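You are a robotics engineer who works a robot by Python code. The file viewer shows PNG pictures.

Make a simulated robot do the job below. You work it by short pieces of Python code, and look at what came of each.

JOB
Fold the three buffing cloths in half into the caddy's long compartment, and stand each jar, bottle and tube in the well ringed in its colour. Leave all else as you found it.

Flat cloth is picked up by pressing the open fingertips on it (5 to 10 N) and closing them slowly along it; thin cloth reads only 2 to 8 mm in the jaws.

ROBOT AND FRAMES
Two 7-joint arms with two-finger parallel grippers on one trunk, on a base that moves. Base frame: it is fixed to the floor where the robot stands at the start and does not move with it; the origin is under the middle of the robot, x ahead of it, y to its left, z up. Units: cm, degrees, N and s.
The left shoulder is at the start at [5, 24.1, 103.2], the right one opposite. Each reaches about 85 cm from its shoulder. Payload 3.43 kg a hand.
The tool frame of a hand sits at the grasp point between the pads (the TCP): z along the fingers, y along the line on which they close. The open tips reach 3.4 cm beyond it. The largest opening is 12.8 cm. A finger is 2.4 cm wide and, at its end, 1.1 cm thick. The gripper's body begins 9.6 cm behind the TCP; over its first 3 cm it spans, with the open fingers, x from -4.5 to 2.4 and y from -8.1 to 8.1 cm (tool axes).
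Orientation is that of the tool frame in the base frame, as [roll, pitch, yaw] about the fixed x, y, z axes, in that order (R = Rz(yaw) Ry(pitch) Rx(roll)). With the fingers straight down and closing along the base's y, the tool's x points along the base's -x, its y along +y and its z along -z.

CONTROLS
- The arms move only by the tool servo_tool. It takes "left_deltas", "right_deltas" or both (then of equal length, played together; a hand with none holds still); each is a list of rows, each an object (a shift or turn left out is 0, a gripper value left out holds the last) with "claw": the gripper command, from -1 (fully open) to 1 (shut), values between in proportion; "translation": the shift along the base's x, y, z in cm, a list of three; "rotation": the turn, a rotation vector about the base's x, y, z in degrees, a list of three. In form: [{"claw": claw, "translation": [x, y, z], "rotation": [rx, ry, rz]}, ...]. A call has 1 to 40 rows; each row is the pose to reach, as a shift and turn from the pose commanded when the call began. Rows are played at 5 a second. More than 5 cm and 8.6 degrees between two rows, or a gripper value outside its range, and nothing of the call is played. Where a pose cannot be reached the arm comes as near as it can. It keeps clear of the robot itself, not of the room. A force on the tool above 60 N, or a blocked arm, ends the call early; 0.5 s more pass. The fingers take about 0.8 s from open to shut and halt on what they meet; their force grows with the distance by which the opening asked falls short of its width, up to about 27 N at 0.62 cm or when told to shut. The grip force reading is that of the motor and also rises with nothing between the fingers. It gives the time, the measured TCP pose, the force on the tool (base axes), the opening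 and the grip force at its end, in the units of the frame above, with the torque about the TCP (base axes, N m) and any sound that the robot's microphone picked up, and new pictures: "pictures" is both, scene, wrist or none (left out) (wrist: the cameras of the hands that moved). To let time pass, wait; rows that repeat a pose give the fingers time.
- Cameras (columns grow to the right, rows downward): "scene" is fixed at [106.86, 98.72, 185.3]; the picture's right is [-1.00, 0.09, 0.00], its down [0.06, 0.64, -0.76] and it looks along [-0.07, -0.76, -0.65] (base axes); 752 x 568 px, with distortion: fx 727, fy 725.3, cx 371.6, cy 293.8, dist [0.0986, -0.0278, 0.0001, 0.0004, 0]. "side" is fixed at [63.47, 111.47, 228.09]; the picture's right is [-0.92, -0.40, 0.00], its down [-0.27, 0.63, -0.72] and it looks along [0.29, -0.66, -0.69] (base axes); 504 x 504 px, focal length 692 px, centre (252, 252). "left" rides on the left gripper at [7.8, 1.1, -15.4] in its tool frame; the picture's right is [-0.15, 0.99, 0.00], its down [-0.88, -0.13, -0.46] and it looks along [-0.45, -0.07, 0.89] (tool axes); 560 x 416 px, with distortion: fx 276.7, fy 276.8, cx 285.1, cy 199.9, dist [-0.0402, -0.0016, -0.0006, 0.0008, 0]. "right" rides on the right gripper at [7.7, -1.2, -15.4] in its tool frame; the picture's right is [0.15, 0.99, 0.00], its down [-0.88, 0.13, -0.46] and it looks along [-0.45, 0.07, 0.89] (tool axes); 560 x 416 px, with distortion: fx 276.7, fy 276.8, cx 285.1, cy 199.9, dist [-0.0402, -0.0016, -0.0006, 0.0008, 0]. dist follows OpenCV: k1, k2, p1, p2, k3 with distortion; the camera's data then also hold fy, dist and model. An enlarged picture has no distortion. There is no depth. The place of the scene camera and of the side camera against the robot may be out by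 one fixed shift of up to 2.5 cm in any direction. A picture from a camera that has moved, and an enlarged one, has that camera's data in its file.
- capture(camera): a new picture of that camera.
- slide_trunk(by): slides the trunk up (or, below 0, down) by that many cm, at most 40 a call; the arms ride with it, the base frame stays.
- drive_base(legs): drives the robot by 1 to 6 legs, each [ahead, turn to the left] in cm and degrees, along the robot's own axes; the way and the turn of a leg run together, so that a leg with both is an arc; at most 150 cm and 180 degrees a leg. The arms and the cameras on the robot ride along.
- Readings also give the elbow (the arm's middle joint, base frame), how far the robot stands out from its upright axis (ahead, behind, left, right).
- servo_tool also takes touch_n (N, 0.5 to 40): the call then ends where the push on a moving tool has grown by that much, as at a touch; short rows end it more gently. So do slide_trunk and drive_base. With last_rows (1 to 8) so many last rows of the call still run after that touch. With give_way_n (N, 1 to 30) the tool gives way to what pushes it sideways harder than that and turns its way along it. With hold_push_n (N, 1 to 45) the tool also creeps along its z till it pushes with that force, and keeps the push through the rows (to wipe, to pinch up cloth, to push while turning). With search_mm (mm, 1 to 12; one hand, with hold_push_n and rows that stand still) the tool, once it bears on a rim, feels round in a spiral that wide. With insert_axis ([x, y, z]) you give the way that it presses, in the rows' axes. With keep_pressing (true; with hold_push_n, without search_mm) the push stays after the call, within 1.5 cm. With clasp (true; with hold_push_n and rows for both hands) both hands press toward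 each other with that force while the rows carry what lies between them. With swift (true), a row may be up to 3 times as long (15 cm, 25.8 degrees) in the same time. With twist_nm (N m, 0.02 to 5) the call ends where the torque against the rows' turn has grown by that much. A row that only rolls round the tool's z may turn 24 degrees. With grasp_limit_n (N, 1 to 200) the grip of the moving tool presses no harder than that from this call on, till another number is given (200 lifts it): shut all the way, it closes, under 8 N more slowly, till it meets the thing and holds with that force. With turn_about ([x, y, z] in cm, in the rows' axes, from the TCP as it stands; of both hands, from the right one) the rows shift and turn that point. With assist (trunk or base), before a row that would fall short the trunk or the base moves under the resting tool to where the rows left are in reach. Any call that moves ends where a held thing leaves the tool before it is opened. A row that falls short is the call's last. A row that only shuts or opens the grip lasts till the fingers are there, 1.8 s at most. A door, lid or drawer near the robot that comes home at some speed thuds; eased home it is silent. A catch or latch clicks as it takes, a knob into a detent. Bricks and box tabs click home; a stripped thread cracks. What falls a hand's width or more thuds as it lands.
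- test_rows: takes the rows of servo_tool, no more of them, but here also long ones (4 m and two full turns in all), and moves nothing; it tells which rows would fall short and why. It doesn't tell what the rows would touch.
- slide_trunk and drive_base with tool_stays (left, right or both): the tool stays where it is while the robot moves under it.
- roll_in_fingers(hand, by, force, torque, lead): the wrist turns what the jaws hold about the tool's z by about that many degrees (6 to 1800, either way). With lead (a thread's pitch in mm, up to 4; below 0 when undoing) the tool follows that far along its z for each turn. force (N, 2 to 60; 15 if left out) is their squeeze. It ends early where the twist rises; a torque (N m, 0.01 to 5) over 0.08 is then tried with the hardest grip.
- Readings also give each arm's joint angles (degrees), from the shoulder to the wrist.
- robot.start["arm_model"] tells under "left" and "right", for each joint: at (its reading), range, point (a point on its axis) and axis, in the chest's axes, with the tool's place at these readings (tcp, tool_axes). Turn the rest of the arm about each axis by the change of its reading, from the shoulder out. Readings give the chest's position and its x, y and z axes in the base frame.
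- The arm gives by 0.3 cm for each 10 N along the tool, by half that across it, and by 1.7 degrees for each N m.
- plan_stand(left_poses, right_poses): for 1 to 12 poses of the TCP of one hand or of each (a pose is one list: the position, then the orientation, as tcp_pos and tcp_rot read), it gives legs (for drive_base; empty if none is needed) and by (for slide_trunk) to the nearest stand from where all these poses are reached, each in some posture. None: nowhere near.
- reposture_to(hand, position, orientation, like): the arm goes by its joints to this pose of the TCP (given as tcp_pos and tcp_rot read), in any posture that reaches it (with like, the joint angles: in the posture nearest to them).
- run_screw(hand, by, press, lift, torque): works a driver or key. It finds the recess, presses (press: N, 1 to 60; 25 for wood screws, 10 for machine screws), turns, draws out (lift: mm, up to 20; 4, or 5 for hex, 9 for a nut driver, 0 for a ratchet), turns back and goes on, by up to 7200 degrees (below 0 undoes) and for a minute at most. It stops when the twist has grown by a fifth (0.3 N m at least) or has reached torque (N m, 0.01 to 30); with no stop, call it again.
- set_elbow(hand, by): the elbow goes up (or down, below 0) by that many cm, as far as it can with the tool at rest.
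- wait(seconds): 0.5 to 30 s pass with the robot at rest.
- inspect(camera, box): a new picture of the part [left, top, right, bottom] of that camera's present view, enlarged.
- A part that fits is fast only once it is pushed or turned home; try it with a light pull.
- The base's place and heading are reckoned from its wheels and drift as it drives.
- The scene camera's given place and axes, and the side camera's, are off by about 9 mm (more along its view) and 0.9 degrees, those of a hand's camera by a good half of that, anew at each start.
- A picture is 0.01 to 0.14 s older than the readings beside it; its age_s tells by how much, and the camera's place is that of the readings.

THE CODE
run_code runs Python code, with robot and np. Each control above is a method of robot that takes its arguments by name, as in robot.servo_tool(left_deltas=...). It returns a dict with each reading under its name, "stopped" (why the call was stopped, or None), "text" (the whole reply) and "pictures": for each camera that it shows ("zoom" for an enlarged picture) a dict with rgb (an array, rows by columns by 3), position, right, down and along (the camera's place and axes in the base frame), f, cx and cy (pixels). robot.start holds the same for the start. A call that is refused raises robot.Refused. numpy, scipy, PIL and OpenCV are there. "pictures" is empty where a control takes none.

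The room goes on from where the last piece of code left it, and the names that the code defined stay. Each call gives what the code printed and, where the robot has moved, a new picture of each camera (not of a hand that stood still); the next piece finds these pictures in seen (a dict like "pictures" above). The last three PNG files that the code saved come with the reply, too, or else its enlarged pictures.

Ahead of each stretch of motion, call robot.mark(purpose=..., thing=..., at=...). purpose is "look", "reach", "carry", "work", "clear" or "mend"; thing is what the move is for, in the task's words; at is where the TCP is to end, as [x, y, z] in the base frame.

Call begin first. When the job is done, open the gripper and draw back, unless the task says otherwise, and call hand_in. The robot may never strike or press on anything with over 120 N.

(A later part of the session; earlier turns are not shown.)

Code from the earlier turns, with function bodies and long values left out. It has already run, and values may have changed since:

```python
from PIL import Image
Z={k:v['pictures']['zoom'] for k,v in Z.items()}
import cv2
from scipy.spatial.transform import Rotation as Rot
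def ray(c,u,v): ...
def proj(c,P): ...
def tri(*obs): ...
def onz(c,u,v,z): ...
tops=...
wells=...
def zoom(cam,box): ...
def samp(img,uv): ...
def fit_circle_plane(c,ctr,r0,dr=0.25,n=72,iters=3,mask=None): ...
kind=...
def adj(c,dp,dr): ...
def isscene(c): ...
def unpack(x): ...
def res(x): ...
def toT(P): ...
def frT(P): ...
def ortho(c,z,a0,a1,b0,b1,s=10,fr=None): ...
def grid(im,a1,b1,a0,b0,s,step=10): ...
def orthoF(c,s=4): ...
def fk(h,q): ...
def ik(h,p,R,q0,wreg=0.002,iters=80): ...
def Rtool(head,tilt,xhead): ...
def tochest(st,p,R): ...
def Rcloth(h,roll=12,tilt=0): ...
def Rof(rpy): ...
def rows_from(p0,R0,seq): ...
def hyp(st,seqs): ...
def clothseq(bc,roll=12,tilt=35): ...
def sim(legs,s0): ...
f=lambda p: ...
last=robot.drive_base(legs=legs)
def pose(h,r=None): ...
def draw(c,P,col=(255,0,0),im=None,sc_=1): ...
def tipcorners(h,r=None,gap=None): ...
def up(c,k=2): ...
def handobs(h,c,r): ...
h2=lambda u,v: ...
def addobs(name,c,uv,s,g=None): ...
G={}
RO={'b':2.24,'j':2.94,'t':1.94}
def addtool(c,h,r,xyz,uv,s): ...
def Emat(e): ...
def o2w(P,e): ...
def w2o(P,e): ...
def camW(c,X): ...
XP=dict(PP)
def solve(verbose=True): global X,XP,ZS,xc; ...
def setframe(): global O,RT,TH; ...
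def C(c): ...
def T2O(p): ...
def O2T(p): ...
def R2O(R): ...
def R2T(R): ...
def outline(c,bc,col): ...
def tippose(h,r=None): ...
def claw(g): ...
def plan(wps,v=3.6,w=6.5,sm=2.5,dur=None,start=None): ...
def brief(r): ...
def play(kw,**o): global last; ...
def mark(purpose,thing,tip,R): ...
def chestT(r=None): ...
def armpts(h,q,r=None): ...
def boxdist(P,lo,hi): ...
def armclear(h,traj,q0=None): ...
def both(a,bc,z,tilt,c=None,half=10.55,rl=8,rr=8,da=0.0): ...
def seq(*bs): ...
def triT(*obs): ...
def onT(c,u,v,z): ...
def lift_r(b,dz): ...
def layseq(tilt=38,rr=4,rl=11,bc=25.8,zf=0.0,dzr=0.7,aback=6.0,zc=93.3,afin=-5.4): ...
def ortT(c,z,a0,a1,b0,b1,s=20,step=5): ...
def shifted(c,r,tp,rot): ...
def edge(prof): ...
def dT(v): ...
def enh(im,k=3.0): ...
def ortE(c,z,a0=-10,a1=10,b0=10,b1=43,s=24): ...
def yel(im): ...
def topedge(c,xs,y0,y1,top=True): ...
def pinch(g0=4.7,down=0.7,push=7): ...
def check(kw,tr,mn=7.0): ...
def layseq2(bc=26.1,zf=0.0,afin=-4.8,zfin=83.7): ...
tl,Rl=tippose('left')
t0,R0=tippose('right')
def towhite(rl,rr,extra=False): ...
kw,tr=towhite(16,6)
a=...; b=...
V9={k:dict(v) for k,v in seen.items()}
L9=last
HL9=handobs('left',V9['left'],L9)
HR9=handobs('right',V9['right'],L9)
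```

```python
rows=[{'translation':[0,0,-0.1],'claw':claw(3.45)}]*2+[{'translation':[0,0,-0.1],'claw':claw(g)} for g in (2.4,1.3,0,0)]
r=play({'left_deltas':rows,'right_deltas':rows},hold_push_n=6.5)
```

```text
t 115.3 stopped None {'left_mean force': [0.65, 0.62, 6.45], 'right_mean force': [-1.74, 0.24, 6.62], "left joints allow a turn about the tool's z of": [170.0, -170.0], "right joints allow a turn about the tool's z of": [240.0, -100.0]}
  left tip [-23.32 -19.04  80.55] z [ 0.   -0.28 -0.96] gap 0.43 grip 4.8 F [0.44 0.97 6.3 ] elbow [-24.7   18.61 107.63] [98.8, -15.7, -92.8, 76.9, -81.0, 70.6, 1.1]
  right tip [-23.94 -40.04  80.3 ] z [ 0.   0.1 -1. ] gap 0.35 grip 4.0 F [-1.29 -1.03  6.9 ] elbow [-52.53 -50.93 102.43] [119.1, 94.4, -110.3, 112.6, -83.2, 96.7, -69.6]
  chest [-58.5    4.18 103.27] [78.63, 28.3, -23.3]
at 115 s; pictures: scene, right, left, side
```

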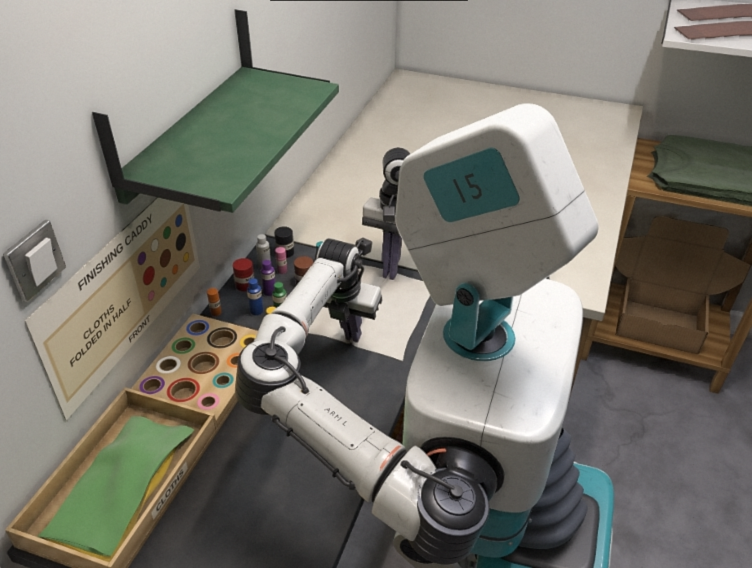

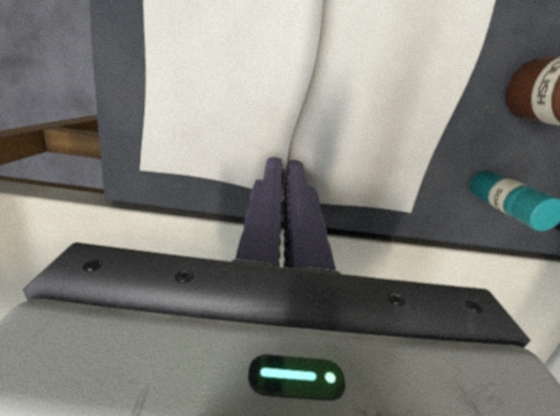

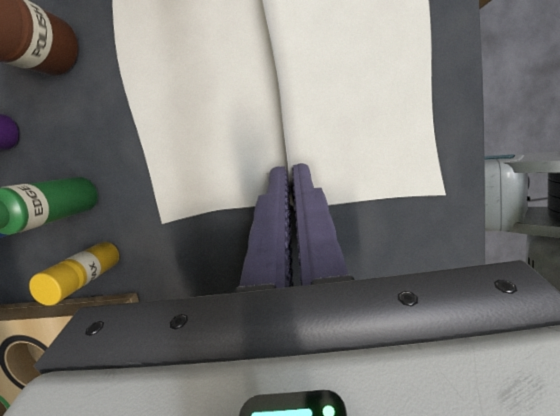

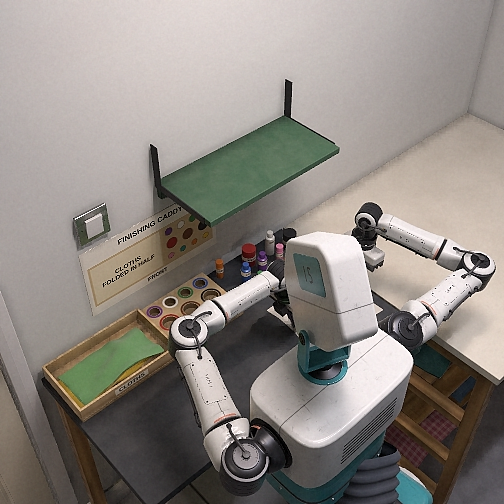

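```python
HLa=handobs('left',seen['left'],last);HRa=handobs('right',seen['right'],last)
pts_=[onT(HRa,140,170,80),onT(HRa,412,212,80),onT(HLa,445,195,80),onT(HLa,162,224,80)];print(pts_)
print('halves',abs(pts_[0][0]+23.94),abs(pts_[1][0]+23.94),abs(pts_[2][0]+23.32),abs(pts_[3][0]+23.32))
tl,Rl=tippose('left');t0,R0=tippose('right')
first={'left':(tl+[0,0,0.5],Rl,1),'right':(t0+[0,0,0.5],R0,1)}
k=dict(half=10.5,da=0.3)
kw,tr=plan(seq(first,first,both(-23.6,-28.5,88,0,rl=16,rr=6,**k),both(-23.6,-24.5,93,0,rl=16,rr=6,**k),both(-22,4,96,7,rl=12,rr=5,**k),both(-15,24,97.3,22,rl=10,rr=5,**k),both(-3,26.2,97.0,36,rl=11,rr=4,**k)),v=3.4,sm=2.5,dur=[1,1.5,3,2,0,0,4.5])
ok=check(kw,tr)
if ok and abs(abs(pts_[0][0]+23.94)-abs(pts_[1][0]+23.94))<0.9 and abs(abs(pts_[2][0]+23.32)-abs(pts_[3][0]+23.32))<0.9:
    mark('carry','white buffing cloth',[-4.8,36.7,84.4],Rcloth('left',11,20))
    play(kw)
    b=zoom('scene',[10,370,210,560]);a=zoom('side',[60,270,200,400])
```

```text
[array([-34.57, -41.49,  80.  ]), array([-13.03, -42.03,  80.  ]), array([-34.59, -16.44,  80.  ]), array([-12.72, -16.97,  80.  ])]
halves 10.629032341276794 10.913139523094713 11.272418367289333 10.595090862523444
30 rows; every row is in reach ; shelf {'left': 12.4, 'right': 12.1}
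t 122.4 stopped None {"left joints allow a turn about the tool's z of": [110.0, -230.0], "right joints allow a turn about the tool's z of": [180.0, -160.0]}
  left tip [-2.77 36.65 96.62] z [ 0.57 -0.19 -0.8 ] gap 0.24 grip 27.0 F [ 0.26 -1.31  0.1 ] elbow [-41.45  56.69 106.12] [100.1, 68.3, -74.8, 103.7, -91.4, 77.5, -57.8]
  right tip [-3.37 15.74 96.58] z [ 0.59  0.07 -0.81] gap 0.24 grip 27.8 F [-0.07  0.41 -0.7 ] elbow [-27.87 -14.79 120.83] [125.7, -5.0, -104.8, 77.5, -86.5, 72.1, -7.2]
  chest [-58.44   4.14 103.33] [78.63, 28.3, -23.3]
at 123 s; pictures: scene, right, left, side, 242_zoom.png, 243_zoom.png
```

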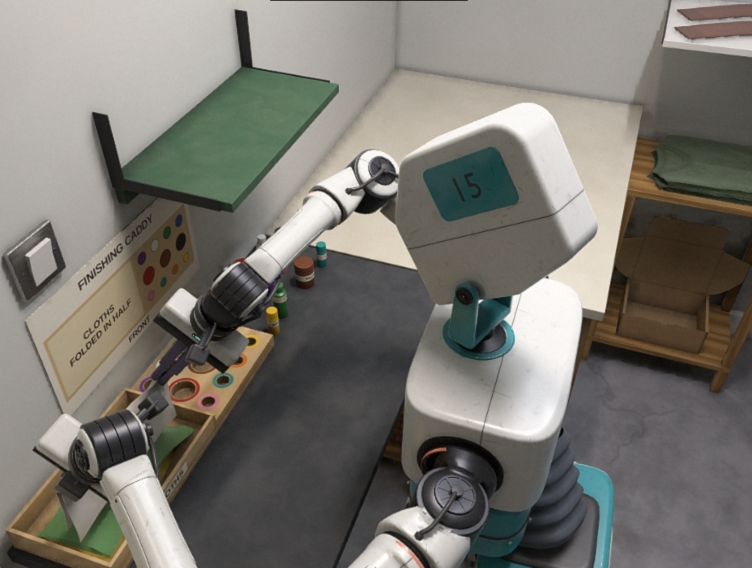

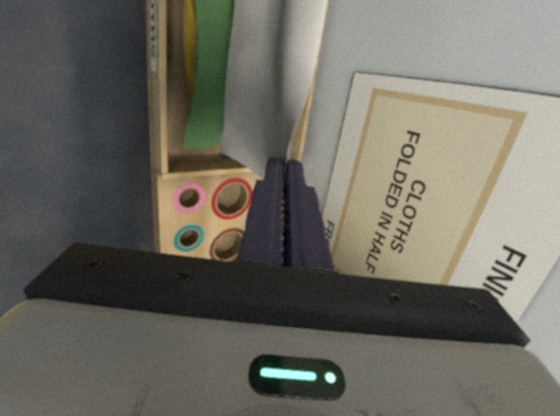

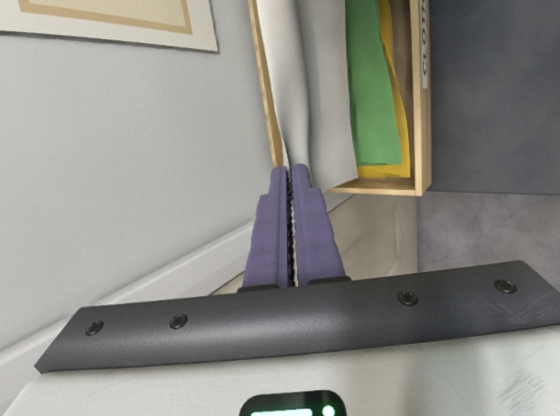

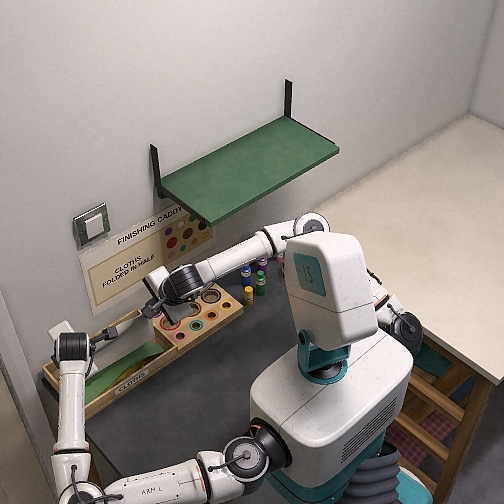

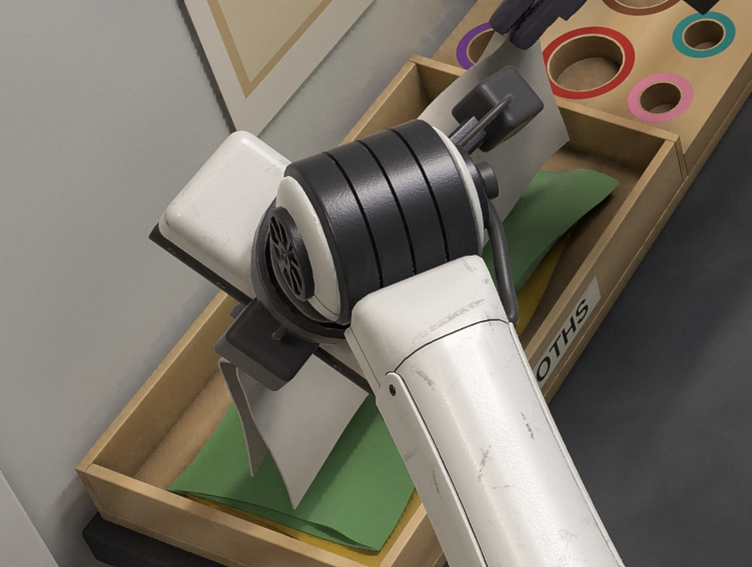

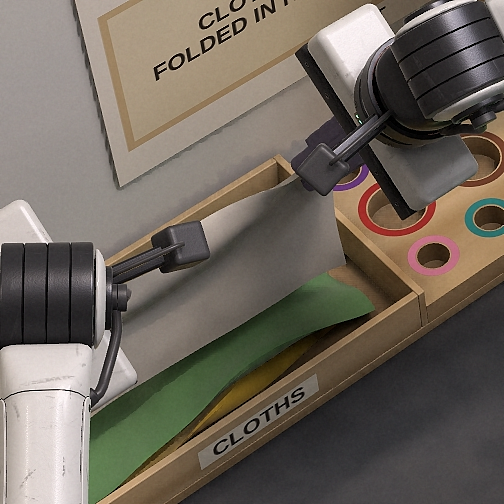

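```python
kw,tr=plan(seq(*layseq2(bc=26.1,zf=0.5,afin=-4.7,zfin=84.4)),v=2.0,sm=2,dur=[0,2,2,0,0,0,2])
if check(kw,tr,7.5):
    play(kw)
    b=zoom('scene',[30,385,230,560]);a=zoom('side',[60,290,200,420])
```

```text
18 rows; every row is in reach ; shelf {'left': 42.6, 'right': 8.6}
t 127.2 stopped None {"left joints allow a turn about the tool's z of": [110.0, -230.0], "right joints allow a turn about the tool's z of": [190.0, -150.0]}
  left tip [-4.73 36.78 84.38] z [ 0.35 -0.19 -0.92] gap 0.24 grip 27.2 F [ 1.81 -0.6   1.6 ] elbow [-39.99  56.15 103.82] [90.5, 66.0, -80.0, 99.5, -89.6, 77.1, -59.2]
  right tip [-4.72 15.71 84.43] z [ 0.34  0.05 -0.94] gap 0.24 grip 27.6 F [ 0.78  0.46 -0.1 ] elbow [-24.64 -13.43 114.33] [112.2, -7.5, -107.9, 69.8, -80.6, 71.2, -13.5]
  chest [-58.44   4.14 103.35] [78.63, 28.31, -23.3]
at 127 s; pictures: scene, right, left, side, 247_zoom.png, 248_zoom.png
```

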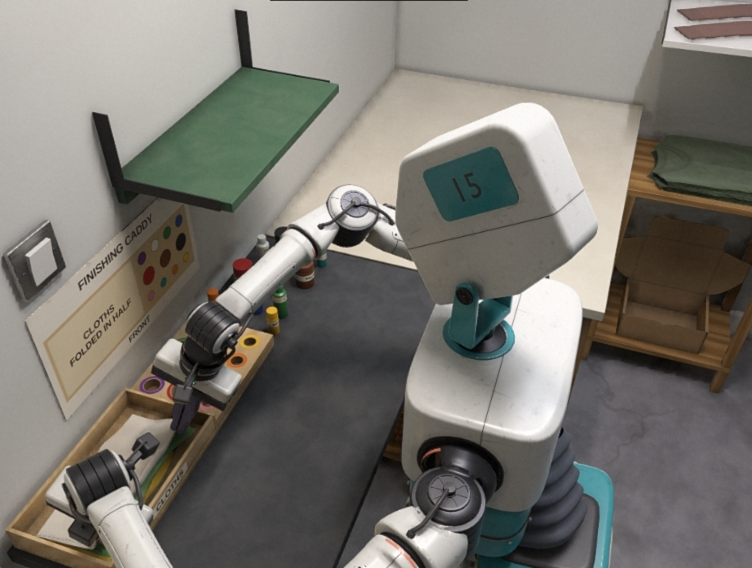

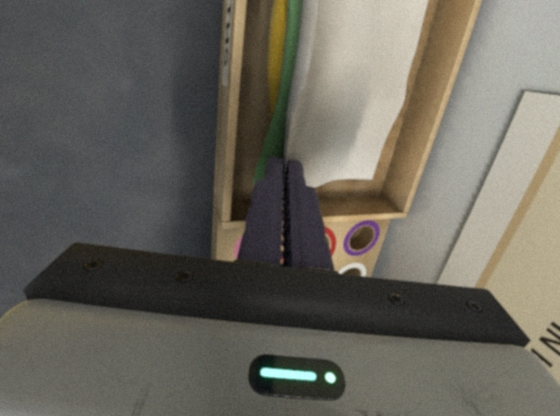

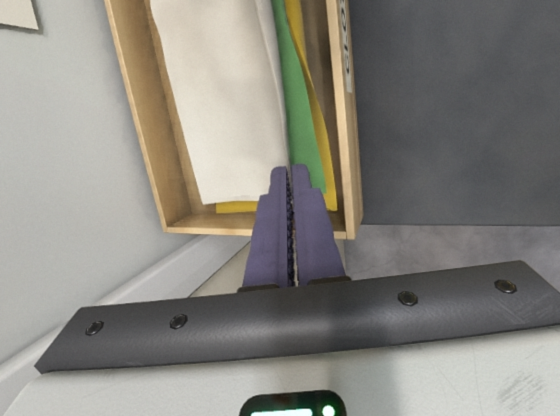

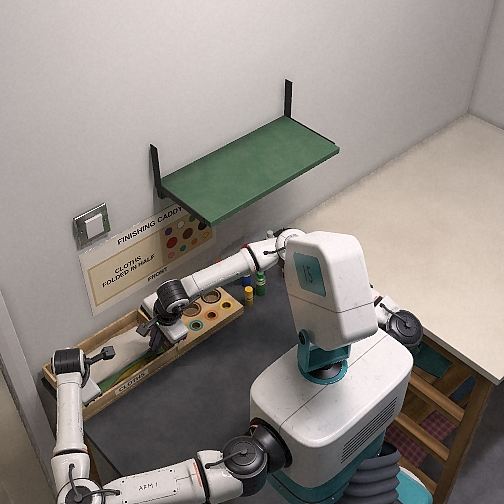

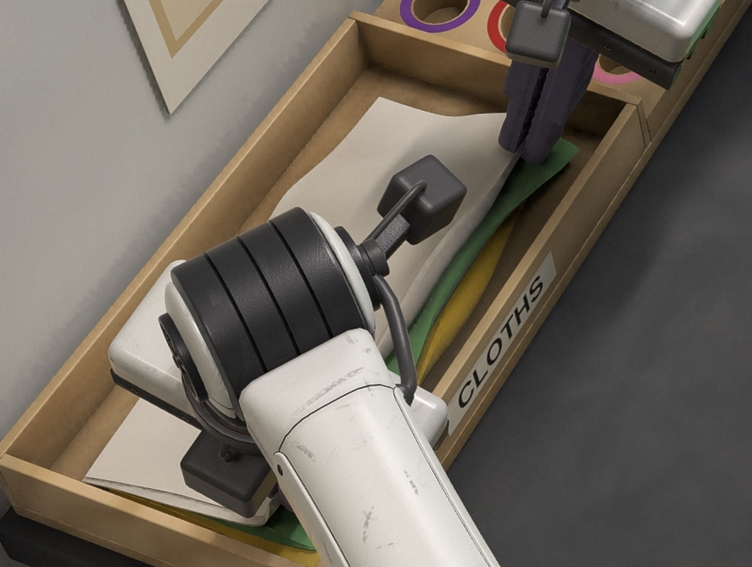

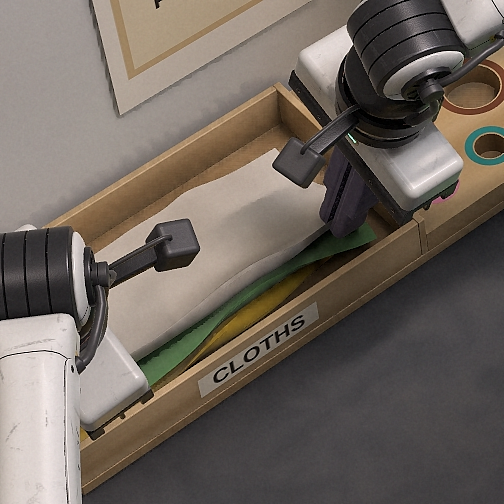

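```python
solve(False);setframe()
Rin={'b':1.55,'j':2.25,'t':1.25}
for k in wells:
    o=[]
    for c in (Z['z2'],Z['s2']):
        ct,r,e=fit_circle_plane(C(c),XP['w'+k],Rin[kind[k]],dr=0.1,iters=1);o+=[toT(ct)[:2],round(r,3),round(e,3)]
    print('hole',k,o)
Rcap={'b':0.85,'j':2.0,'t':1.05}
for k in tops:
    o=[]
    for c in (Z['z1'],Z['s1']):
        ct,r,e=fit_circle_plane(C(c),XP['t'+k],Rcap[kind[k]],dr=0.18,iters=2);o+=[toT(ct)[:2],round(r,3),round(e,3)]
    print('cap',k,toT(XP['t'+k]),o)
def circ(ctr,r,z,n=40): 
    th=np.linspace(0,2*np.pi,n);return np.stack([ctr[0]+r*np.cos(th),ctr[1]+r*np.sin(th),np.full(n,z)],-1)
def poly(im,c,P,col,k=1):
    uv=(proj(c,P)+.5)*k-.5;cv2.polylines(im,[np.round(uv*16).astype(np.int32)],False,col,1,cv2.LINE_AA,4)
Rb={'b':1.36,'j':2.05,'t':1.06}
im=up(Z['z1'],2)
for k in tops:
    for z in (79.85,):poly(im,C(Z['z1']),circ(XP['t'+k],Rb[kind[k]],z),(255,255,0),2)
    poly(im,C(Z['z1']),circ(XP['t'+k],Rcap[kind[k]],XP['t'+k][2]),(0,255,255),2)
    if kind[k]=='b':poly(im,C(Z['z1']),circ(XP['t'+k],Rb['b'],86.0),(255,255,0),2)
Image.fromarray(im[120:1100,230:1330]).save('o1.png')
im=up(Z['z2'],2)
for k in wells:
    for z,col in ((83.07,(0,255,255)),(80.95,(255,255,0))):poly(im,C(Z['z2']),circ(XP['w'+k],Rin[kind[k]],z),col,2)
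Image.fromarray(im[120:950,230:1330]).save('o2.png')
```

```text
{'cal': {True: (array([ 0.32, -0.04, -1.02]), array([0.84, 0.53, 0.48])), False: (array([ 0.49, -0.11, -1.6 ]), array([-0.06, -0.09, -0.07]))}, 'left': array([ 0.13, -0.28,  0.24,  0.14,  0.03, -0.13]), 'right': array([ 0.02,  0.21, -0.35, -0.16, -0.64,  0.05]), 'E': array([-0.03, -0.03,  0.13, -0.02, -0.04,  0.01])} {'cloth': 80.02, 'floor': 0.0, 'rim': 84.69, 'ring': 83.13, 'shelf': 121.87, 'switch': 119.94, 'tablecorner': 79.63, 'topb': 88.42, 'topj': 86.1, 'topt': 86.07, 'wtable_far': 78.2}
hole blue [array([ 5.88, -8.07]), np.float64(1.504), np.float64(0.007), array([ 5.9 , -8.09]), np.float64(1.509), np.float64(0.016)]
hole green [array([ 5.88, -2.67]), np.float64(1.503), np.float64(0.008), array([ 5.89, -2.68]), np.float64(1.505), np.float64(0.015)]
hole white [array([5.96, 2.72]), np.float64(1.567), np.float64(0.018), array([5.95, 2.75]), np.float64(1.57), np.float64(0.017)]
hole purple [array([5.87, 8.13]), np.float64(1.504), np.float64(0.005), array([5.88, 8.13]), np.float64(1.506), np.float64(0.01)]
hole black [array([ 0.  , -7.19]), np.float64(2.324), np.float64(0.008), array([ 0.01, -7.2 ]), np.float64(2.326), np.float64(0.007)]
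hole brown [array([0.04, 0.07]), np.float64(2.266), np.float64(0.023), array([0.01, 0.08]), np.float64(2.264), np.float64(0.024)]
hole red [array([0.  , 7.29]), np.float64(2.25), np.float64(0.017), array([-0.01,  7.29]), np.float64(2.257), np.float64(0.018)]
hole yellow [array([-5.63, -8.06]), np.float64(1.201), np.float64(0.006), array([-5.63, -8.08]), np.float64(1.197), np.float64(0.012)]
hole orange [array([-5.63, -2.66]), np.float64(1.203), np.float64(0.006), array([-5.63, -2.67]), np.float64(1.201), np.float64(0.009)]
hole teal [array([-5.63,  2.74]), np.float64(1.201), np.float64(0.005), array([-5.63,  2.73]), np.float64(1.204), np.float64(0.009)]
hole pink [array([-5.63,  8.13]), np.float64(1.201), np.float64(0.006), array([-5.64,  8.13]), np.float64(1.205), np.float64(0.008)]
cap orange [  6.48 -15.95  86.07] [array([  6.63, -15.98]), np.float64(1.083), np.float64(0.01), array([  6.62, -16.02]), np.float64(1.083), np.float64(0.019)]
cap red [  4.89 -26.06  86.1 ] [array([  5.01, -26.1 ]), np.float64(2.074), np.float64(0.015), array([  5.04, -26.16]), np.float64(2.076), np.float64(0.017)]
cap white [  3.91 -33.71  88.42] [array([  3.98, -33.72]), np.float64(0.886), np.float64(0.014), array([  4.01, -33.81]), np.float64(0.894), np.float64(0.013)]
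cap black [  1.72 -39.87  86.1 ] [array([  1.77, -39.87]), np.float64(2.061), np.float64(0.012), array([  1.8 , -39.97]), np.float64(2.073), np.float64(0.018)]
cap pink [ -0.45 -33.55  86.07] [array([ -0.44, -33.5 ]), np.float64(1.096), np.float64(0.014), array([ -0.42, -33.56]), np.float64(1.09), np.float64(0.014)]
cap teal [ -8.01 -38.61  86.07] [array([ -7.96, -38.62]), np.float64(1.082), np.float64(0.012), array([ -7.95, -38.71]), np.float64(1.077), np.float64(0.014)]
cap brown [ -7.07 -31.29  86.1 ] [array([ -6.99, -31.29]), np.float64(2.069), np.float64(0.016), array([ -6.97, -31.37]), np.float64(2.072), np.float64(0.018)]
cap purple [ -1.08 -25.89  88.42] [array([ -1.01, -25.92]), np.float64(0.878), np.float64(0.02), array([ -0.98, -25.99]), np.float64(0.885), np.float64(0.013)]
cap blue [ -1.2  -19.35  88.42] [array([ -1.11, -19.39]), np.float64(0.883), np.float64(0.016), array([ -1.11, -19.44]), np.float64(0.889), np.float64(0.015)]
cap green [ -6.5  -20.09  88.42] [array([ -6.47, -20.13]), np.float64(0.879), np.float64(0.012), array([ -6.47, -20.17]), np.float64(0.884), np.float64(0.012)]
cap yellow [ -7.26 -14.98  86.07] [array([ -7.24, -14.97]), np.float64(1.087), np.float64(0.008), array([ -7.25, -14.99]), np.float64(1.092), np.float64(0.013)]
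at 127 s; pictures: o1.png, o2.png
```

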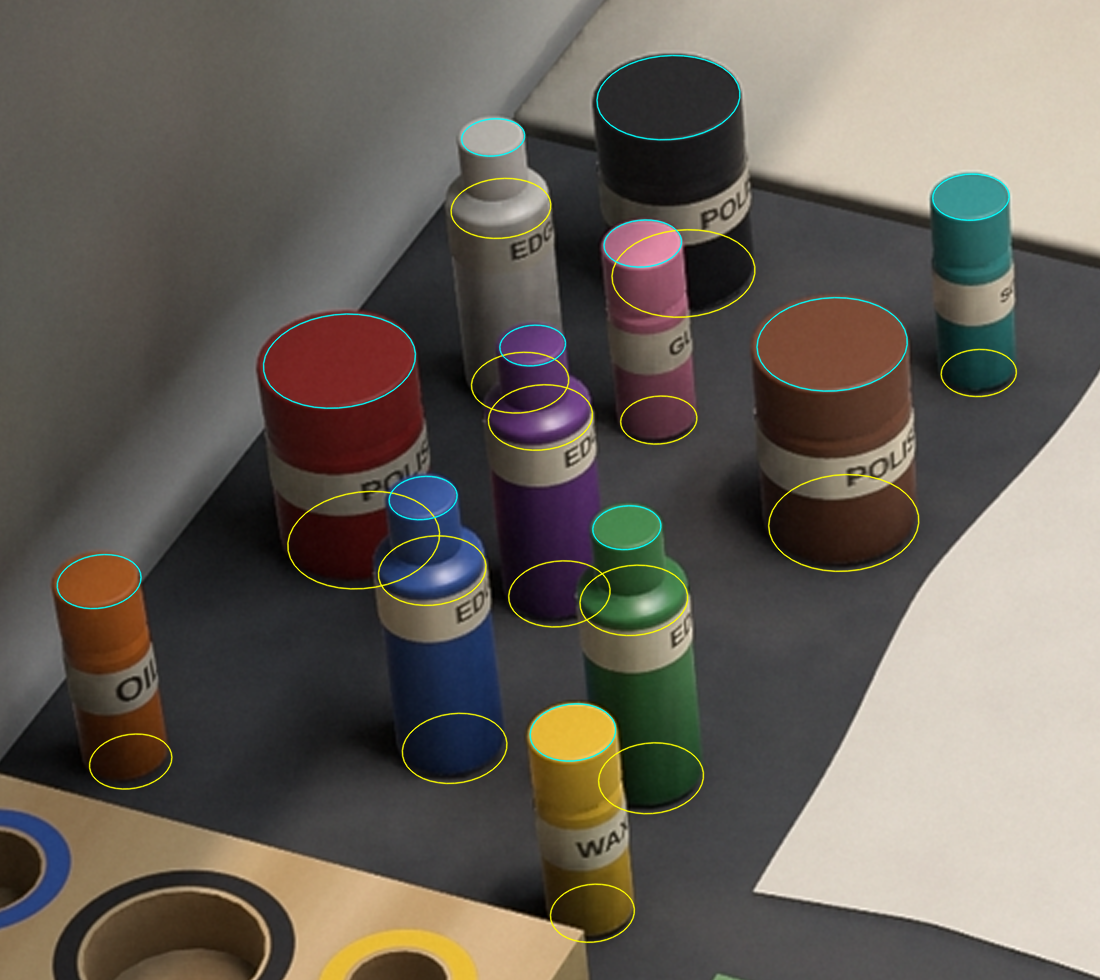

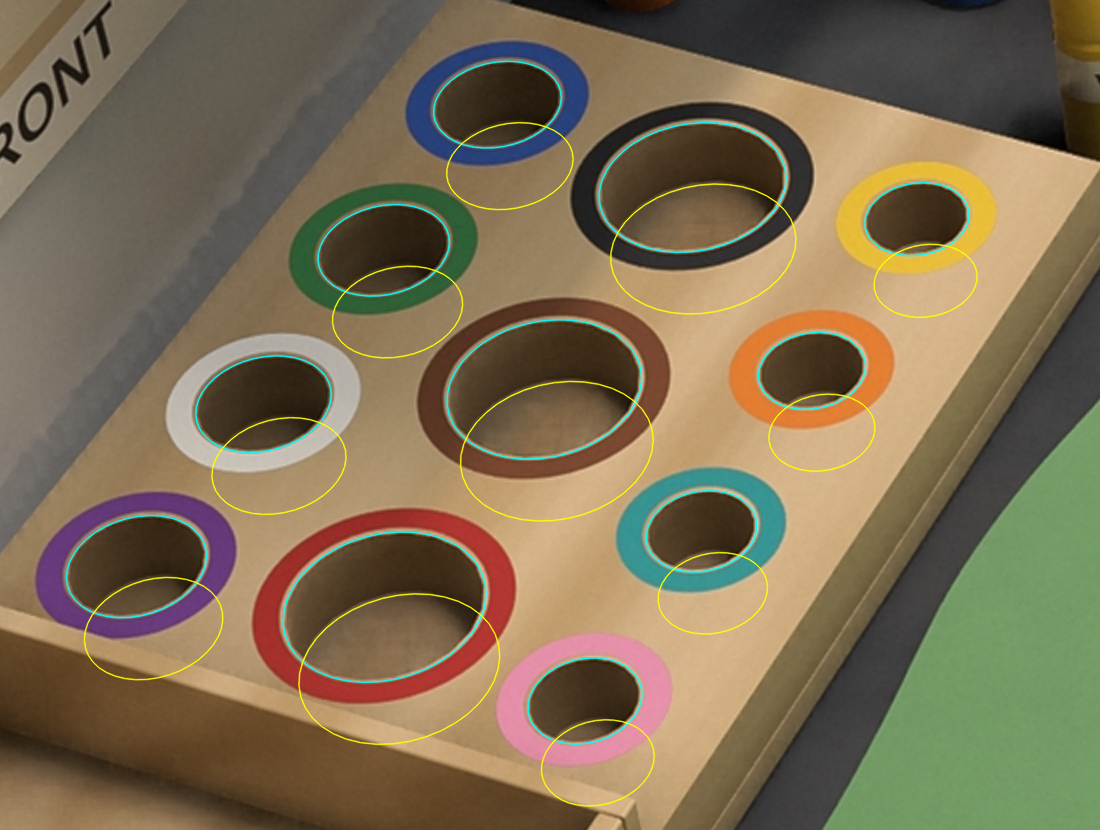

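```python
TILT=42;RG=Rtool(0,TILT,0);ZG=RG[:,2]
SRC={}
for k in tops:
    SRC[k]=toT(fit_circle_plane(C(Z['z1']),XP['t'+k],Rcap[kind[k]],dr=0.18,iters=2)[0])[:2]
WELL={k:toT(XP['w'+k])[:2] for k in wells}
RAD={'b':1.39,'j':2.09,'t':1.09}
def gtip(ab,dz=0): return np.array([ab[0],ab[1],84.8+dz])+1.3*ZG
tl,Rl=tippose('left');t0,R0=tippose('right')
pre=gtip(SRC['green'])-5.5*ZG+[0,0,0.5];print(pre)
Rmid=Rot.from_matrix([R0,RG]).mean().as_matrix()
wl=[(tl,Rl,claw(1.6)),(tl,Rl,None),(tl+[-0.9,0.3,4.5],Rl,None),([-24,39,92],Rcloth('left',11,10),None),([-28,40,92],Rcloth('left',11,8),None),([-28,40,92],None,None)]
wr=[(t0,R0,claw(1.6)),(t0,R0,None),(t0+[-0.9,-0.1,4.5],R0,None),([-12,1,92],Rmid,claw(4.0)),([-12,-16,91],RG,None),(pre,RG,None)]
kw,tr=plan({'left':wl,'right':wr},v=3.6,sm=2,dur=[1,1.5,2,0,0,0])
for r in kw['left_deltas'][:4]+kw['right_deltas'][:4]: r['claw']=claw(1.6)
print(np.array([b[0] for b in tr['right']]))
if check(kw,tr):
    mark('reach','green bottle',gtip(SRC['green']),RG)
    play(kw)
    b=zoom('scene',[0,380,230,568]);a=zoom('side',[40,290,190,420])
```

```text
[ -9.28 -20.13  88.42]
[[ -4.65  15.71  84.41]
 [ -4.65  15.71  84.41]
 [ -4.67  15.71  84.52]
 [ -4.86  15.68  85.49]
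 [ -5.26  15.58  87.36]
 [ -5.88  14.74  88.8 ]
 [ -6.69  13.02  89.46]
 [ -7.57  11.03  89.88]
 [ -8.45   9.04  90.3 ]
 [ -9.33   7.05  90.72]
 [-10.21   5.06  91.14]
 [-11.09   3.07  91.56]
 [-11.75   1.    91.85]
 [-12.    -1.22  91.87]
 [-12.    -3.54  91.73]
 [-12.    -5.85  91.6 ]
 [-12.    -8.17  91.46]
 [-12.   -10.48  91.32]
 [-12.   -12.8   91.19]
 [-11.81 -15.14  90.89]
 [-10.88 -17.58  89.95]
 [ -9.73 -19.45  88.85]
 [ -9.28 -20.13  88.42]]
23 rows; every row is in reach ; shelf {'left': 43.5, 'right': 9.8}
t 132.9 stopped None {"left joints allow a turn about the tool's z of": [120.0, -220.0], "right joints allow a turn about the tool's z of": [90.0, -250.0]}
  left tip [-27.98  39.98  92.04] z [ 0.13 -0.19 -0.97] gap 1.65 grip 0.1 F [ 1.93 -1.1   1.2 ] elbow [-53.94  59.45 104.07] [100.3, 92.4, -67.0, 125.1, -65.3, 104.0, -52.8]
  right tip [ -9.2  -20.17  88.44] z [ 0.67  0.   -0.74] gap 3.94 grip 0.0 F [-0.25  1.75 -0.1 ] elbow [-40.66 -46.97 112.19] [131.4, 64.6, -122.7, 136.6, -115.7, 68.5, 77.9]
  chest [-58.38   4.15 103.19] [78.63, 28.31, -23.3]
at 133 s; pictures: scene, right, left, side, 252_zoom.png, 253_zoom.png
```

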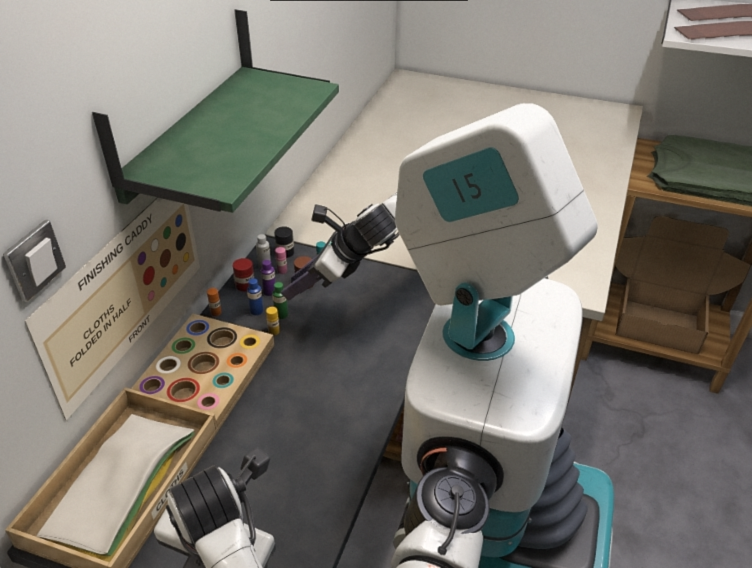

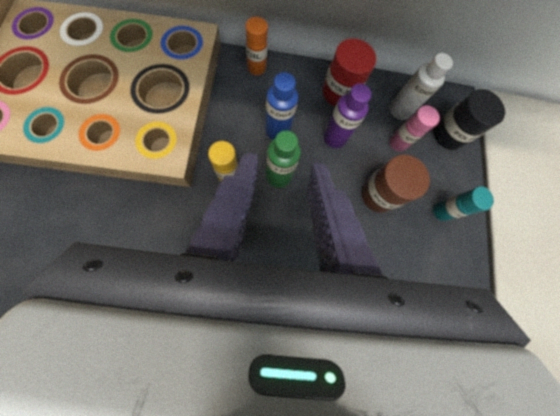

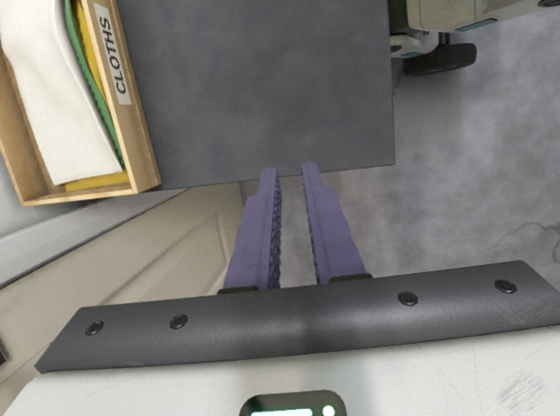

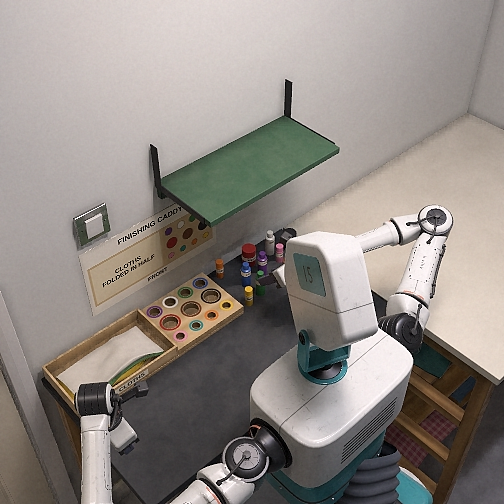

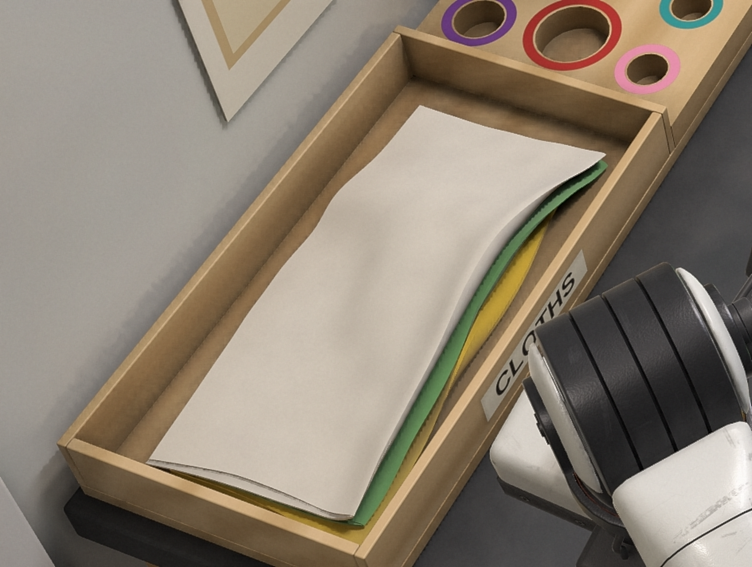

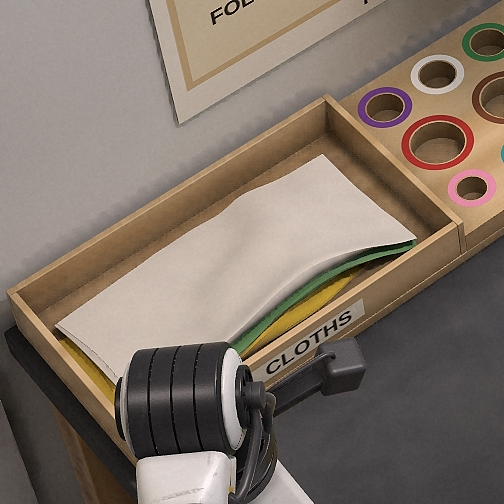

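```python
def hz(box,h='right'): return handobs(h,zoom(h,box),last)
hw=hz([0,0,225,170]);hc=hz([200,10,400,200]);hd=hz([360,40,520,240])
for k in wells:
    if k in('pink','red'): continue
    ct,r,e=fit_circle_plane(C(hw),XP['w'+k],RO[kind[k]],dr=0.3);print('ring',k,toT(ct)-toT(XP['w'+k]),round(r,3),round(e,3))
    addobs('w'+k,hw,proj(C(hw),ct),0.6)
Rcap={'b':0.885,'j':2.07,'t':1.085}
# replace the hand-read cap points by fitted ones
for k in tops:
    G['t'+k][1]=[]
    for c in (Z['z1'],Z['s1']):
        ct,r,e=fit_circle_plane(C(c),XP['t'+k],Rcap[kind[k]],dr=0.18,iters=2);addobs('t'+k,c,proj(C(c),ct),0.7)
    c=hd if k in('white','pink','black','teal','brown') else hc
    ct,r,e=fit_circle_plane(C(c),XP['t'+k],Rcap[kind[k]],dr=0.3,iters=3);print('cap',k,toT(ct)-toT(XP['t'+k]),round(r,3),round(e,3))
    addobs('t'+k,c,proj(C(c),ct),1.0)
    poly(c['rgb'],C(c),circ(ct,r,ct[2]),(0,255,255))
Image.fromarray(np.hstack([hc['rgb'],hd['rgb']])).save('o1.png');Image.fromarray(hw['rgb']).save('o2.png')
zs_=zoom('scene',[250,255,345,330]);Image.fromarray(draw(C(zs_),o2w(tipcorners('right'),X['E']))).save('o3.png')
```

```text
ring blue [-0.18 -0.16  0.  ] 2.19 0.008
ring green [-0.18 -0.2   0.  ] 2.194 0.008
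ring white [-0.17 -0.24  0.  ] 2.21 0.008
ring purple [-0.17 -0.27  0.  ] 2.199 0.009
ring black [-0.13 -0.16  0.  ] 2.882 0.006
ring brown [-0.13 -0.21  0.  ] 2.895 0.007
ring yellow [-0.08 -0.16  0.  ] 1.907 0.007
ring orange [-0.08 -0.2   0.  ] 1.906 0.009
ring teal [-0.09 -0.23  0.  ] 1.898 0.007
cap orange [-0.09 -0.18  0.  ] 1.08 0.014
cap red [-0.1  -0.09  0.  ] 2.041 0.014
cap white [-0.15  0.01  0.  ] 0.883 0.013
cap black [-0.14  0.11  0.  ] 2.042 0.014
cap pink [-0.14  0.06  0.  ] 1.095 0.009
cap teal [-0.02  0.05  0.  ] 1.067 0.013
cap brown [ 0.01 -0.03  0.  ] 2.042 0.012
cap purple [-0.06 -0.12  0.  ] 0.876 0.014
cap blue [-0.07 -0.2   0.  ] 0.875 0.011
cap green [-0.03 -0.19  0.  ] 0.863 0.011
cap yellow [-0.05 -0.14  0.  ] 1.084 0.008
at 133 s; pictures: o1.png, o2.png, o3.png
```

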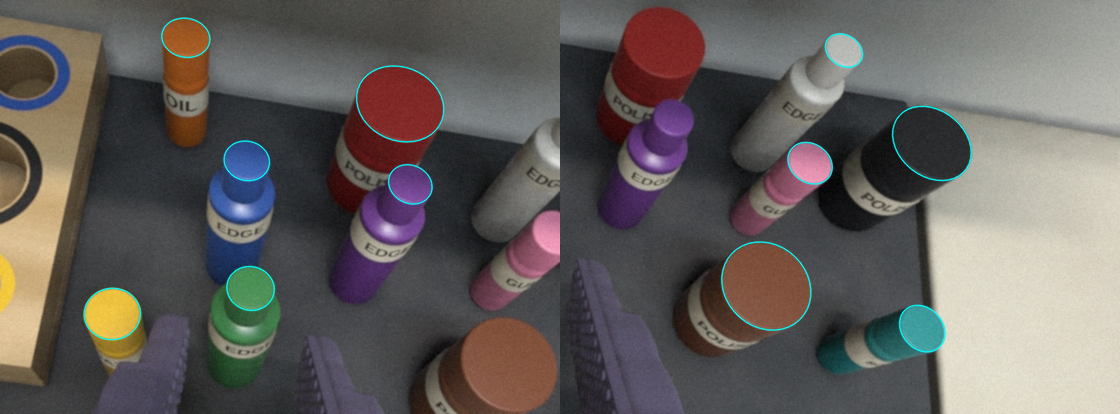

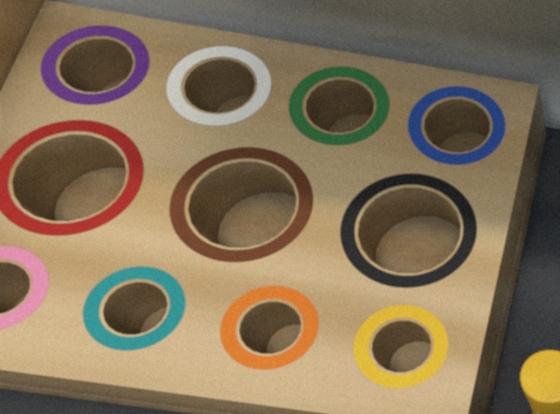

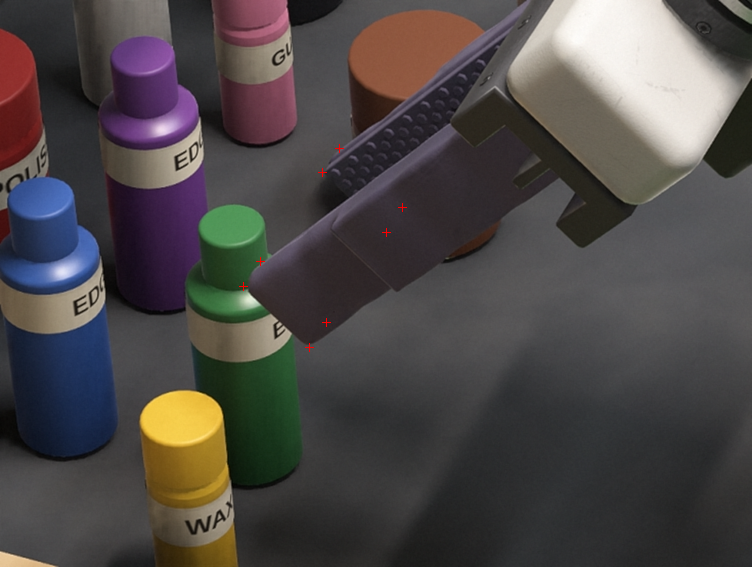

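```python
for k in G:
    if G[k][0]=='cloth': G[k][1]=[(c,uv,max(sg,1.5)) for c,uv,sg in G[k][1]]
addtool(zs_,'right',last,[1.2,-1.97,3.4],(265,263),4) if False else None
solve(True);setframe()
SRC={k:toT(XP['t'+k])[:2] for k in tops};WELL={k:toT(XP['w'+k])[:2] for k in wells}
print(SRC,WELL)
hf=hz([235,120,335,195])
im=hf['rgb'].copy();p,R=pose('right');g=last['right_finger_gap']/2
for s_ in(-1,1):
    poly(im,C(hf),o2w(np.array([p+R@[1.2,s_*g,z] for z in(-1,3.4)]+[p+R@[-1.2,s_*g,3.4]]),X['E']),(255,255,0))
poly(im,C(hf),circ(XP['tgreen'],0.885,XP['tgreen'][2]),(0,255,255));poly(im,C(hf),circ(XP['tgreen'],1.39,80.0),(0,255,255))
Image.fromarray(cv2.resize(im,None,fx=2,fy=2,interpolation=cv2.INTER_CUBIC)).save('o1.png');brief(last)
```

```text
right [('wblue', [0.1, -0.2]), ('wgreen', [0.1, -0.2]), ('wwhite', [-0.0, -0.1]), ('wpurple', [0.0, -0.1]), ('wblack', [0.1, -0.1]), ('wbrown', [0.0, -0.1]), ('wyellow', [-0.1, 0.1]), ('worange', [-0.1, 0.1]), ('wteal', [-0.2, -0.1])]
left [('wbrown', [0.0, -0.3]), ('wred', [-0.1, -0.0]), ('wteal', [-0.2, 0.0]), ('wpink', [-0.2, 0.1]), ('white4', [0.2, -0.5]), ('green1', [0.3, -0.0]), ('green4', [-0.1, -0.7]), ('yel1', [-0.2, 0.7]), ('blockD', [1.1, -0.7]), ('yel4', [0.1, -0.1]), ('tool', [-0.3, -0.3]), ('tool', [0.5, 2.0]), ('tool', [-0.3, -0.3]), ('tool', [0.5, 3.1])]
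right [('wyellow', [-0.2, 0.3]), ('worange', [-0.5, 0.6]), ('white1', [0.7, -0.8]), ('white4', [-0.3, 0.3]), ('green1', [-0.4, -0.4]), ('green4', [-0.9, 0.2]), ('yel1', [0.9, -0.8]), ('tool', [0.9, 0.8]), ('tool', [1.3, 2.4]), ('tool', [0.3, -0.4]), ('tool', [0.0, 0.9])]
right [('torange', [-1.2, 0.2]), ('tred', [-0.6, -0.2]), ('tpurple', [-1.2, 0.1]), ('tblue', [-2.2, -0.3]), ('tgreen', [-2.2, 0.3]), ('tyellow', [-0.7, 0.2])]
right [('twhite', [0.1, -0.5]), ('tblack', [1.3, -0.4]), ('tpink', [0.6, -0.3]), ('tteal', [0.4, 0.5]), ('tbrown', [-0.2, 0.7])]
right [('white1', [-0.3, -0.0]), ('white2', [1.5, 0.9])]
right [('white3', [0.7, 1.0]), ('white4', [0.6, 0.9]), ('green1', [-0.6, -0.3]), ('green2', [1.2, 0.5])]
left [('white3', [-0.5, 0.3]), ('white4', [1.2, 0.1])]
right [('green3', [1.3, 0.6]), ('green4', [-0.7, 0.2]), ('yel1', [-0.1, 0.2]), ('yel2', [1.6, 0.1])]
left [('green3', [0.0, -0.6]), ('green4', [0.5, 0.2])]
left [('yel4', [-0.0, -0.4]), ('yel3', [0.4, -0.3])]
fixed [('tool', [-0.5, 0.2]), ('tool', [-0.9, 0.2]), ('tool', [-0.7, -0.9]), ('tool', [0.2, -0.4])]
fixed [('tool', [-1.7, -0.2]), ('tool', [-1.8, -1.2])]
fixed [('tool', [2.2, -1.0]), ('tool', [-2.6, 0.4])]
{'cal': {True: (array([ 0.34, -0.01, -1.02]), array([0.84, 0.53, 0.47])), False: (array([ 0.5 , -0.13, -1.62]), array([-0.04, -0.09, -0.08]))}, 'left': array([ 0.15, -0.29,  0.26,  0.14,  0.05, -0.12]), 'right': array([ 0.06,  0.16, -0.4 , -0.14, -0.61,  0.07]), 'E': array([-0.02, -0.  ,  0.13, -0.05, -0.04,  0.06])} {'cloth': 80.02, 'floor': 0.0, 'rim': 84.68, 'ring': 83.1, 'shelf': 121.86, 'switch': 119.94, 'tablecorner': 79.63, 'topb': 88.43, 'topj': 86.11, 'topt': 86.05, 'wtable_far': 78.2}
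{'orange': array([  6.55, -15.97]), 'red': array([  4.94, -26.07]), 'white': array([  3.94, -33.7 ]), 'black': array([  1.74, -39.85]), 'pink': array([ -0.44, -33.52]), 'teal': array([ -7.97, -38.61]), 'brown': array([ -7.02, -31.28]), 'purple': array([ -1.04, -25.91]), 'blue': array([ -1.16, -19.38]), 'green': array([ -6.49, -20.12]), 'yellow': array([ -7.24, -14.99])} {'blue': array([ 5.9, -8.1]), 'green': array([ 5.9, -2.7]), 'white': array([5.9, 2.7]), 'purple': array([5.9, 8.1]), 'black': array([-0. , -7.2]), 'brown': array([0., 0.]), 'red': array([-0.  ,  7.21]), 'yellow': array([-5.61, -8.1 ]), 'orange': array([-5.6, -2.7]), 'teal': array([-5.61,  2.71]), 'pink': array([-5.61,  8.1 ])}
t 132.9 stopped None {"left joints allow a turn about the tool's z of": [120.0, -220.0], "right joints allow a turn about the tool's z of": [90.0, -250.0]}
  left tip [-27.98  40.02  92.06] z [ 0.13 -0.19 -0.97] gap 1.65 grip 0.1 F [ 1.93 -1.1   1.2 ] elbow [-53.95  59.48 104.07] [100.3, 92.4, -67.0, 125.1, -65.3, 104.0, -52.8]
  right tip [ -9.18 -20.13  88.48] z [ 0.67  0.   -0.74] gap 3.94 grip 0.0 F [-0.25  1.75 -0.1 ] elbow [-40.64 -46.94 112.24] [131.4, 64.6, -122.7, 136.6, -115.7, 68.5, 77.9]
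  chest [-58.38   4.18 103.21] [78.63, 28.31, -23.3]
at 133 s; pictures: o1.png
```

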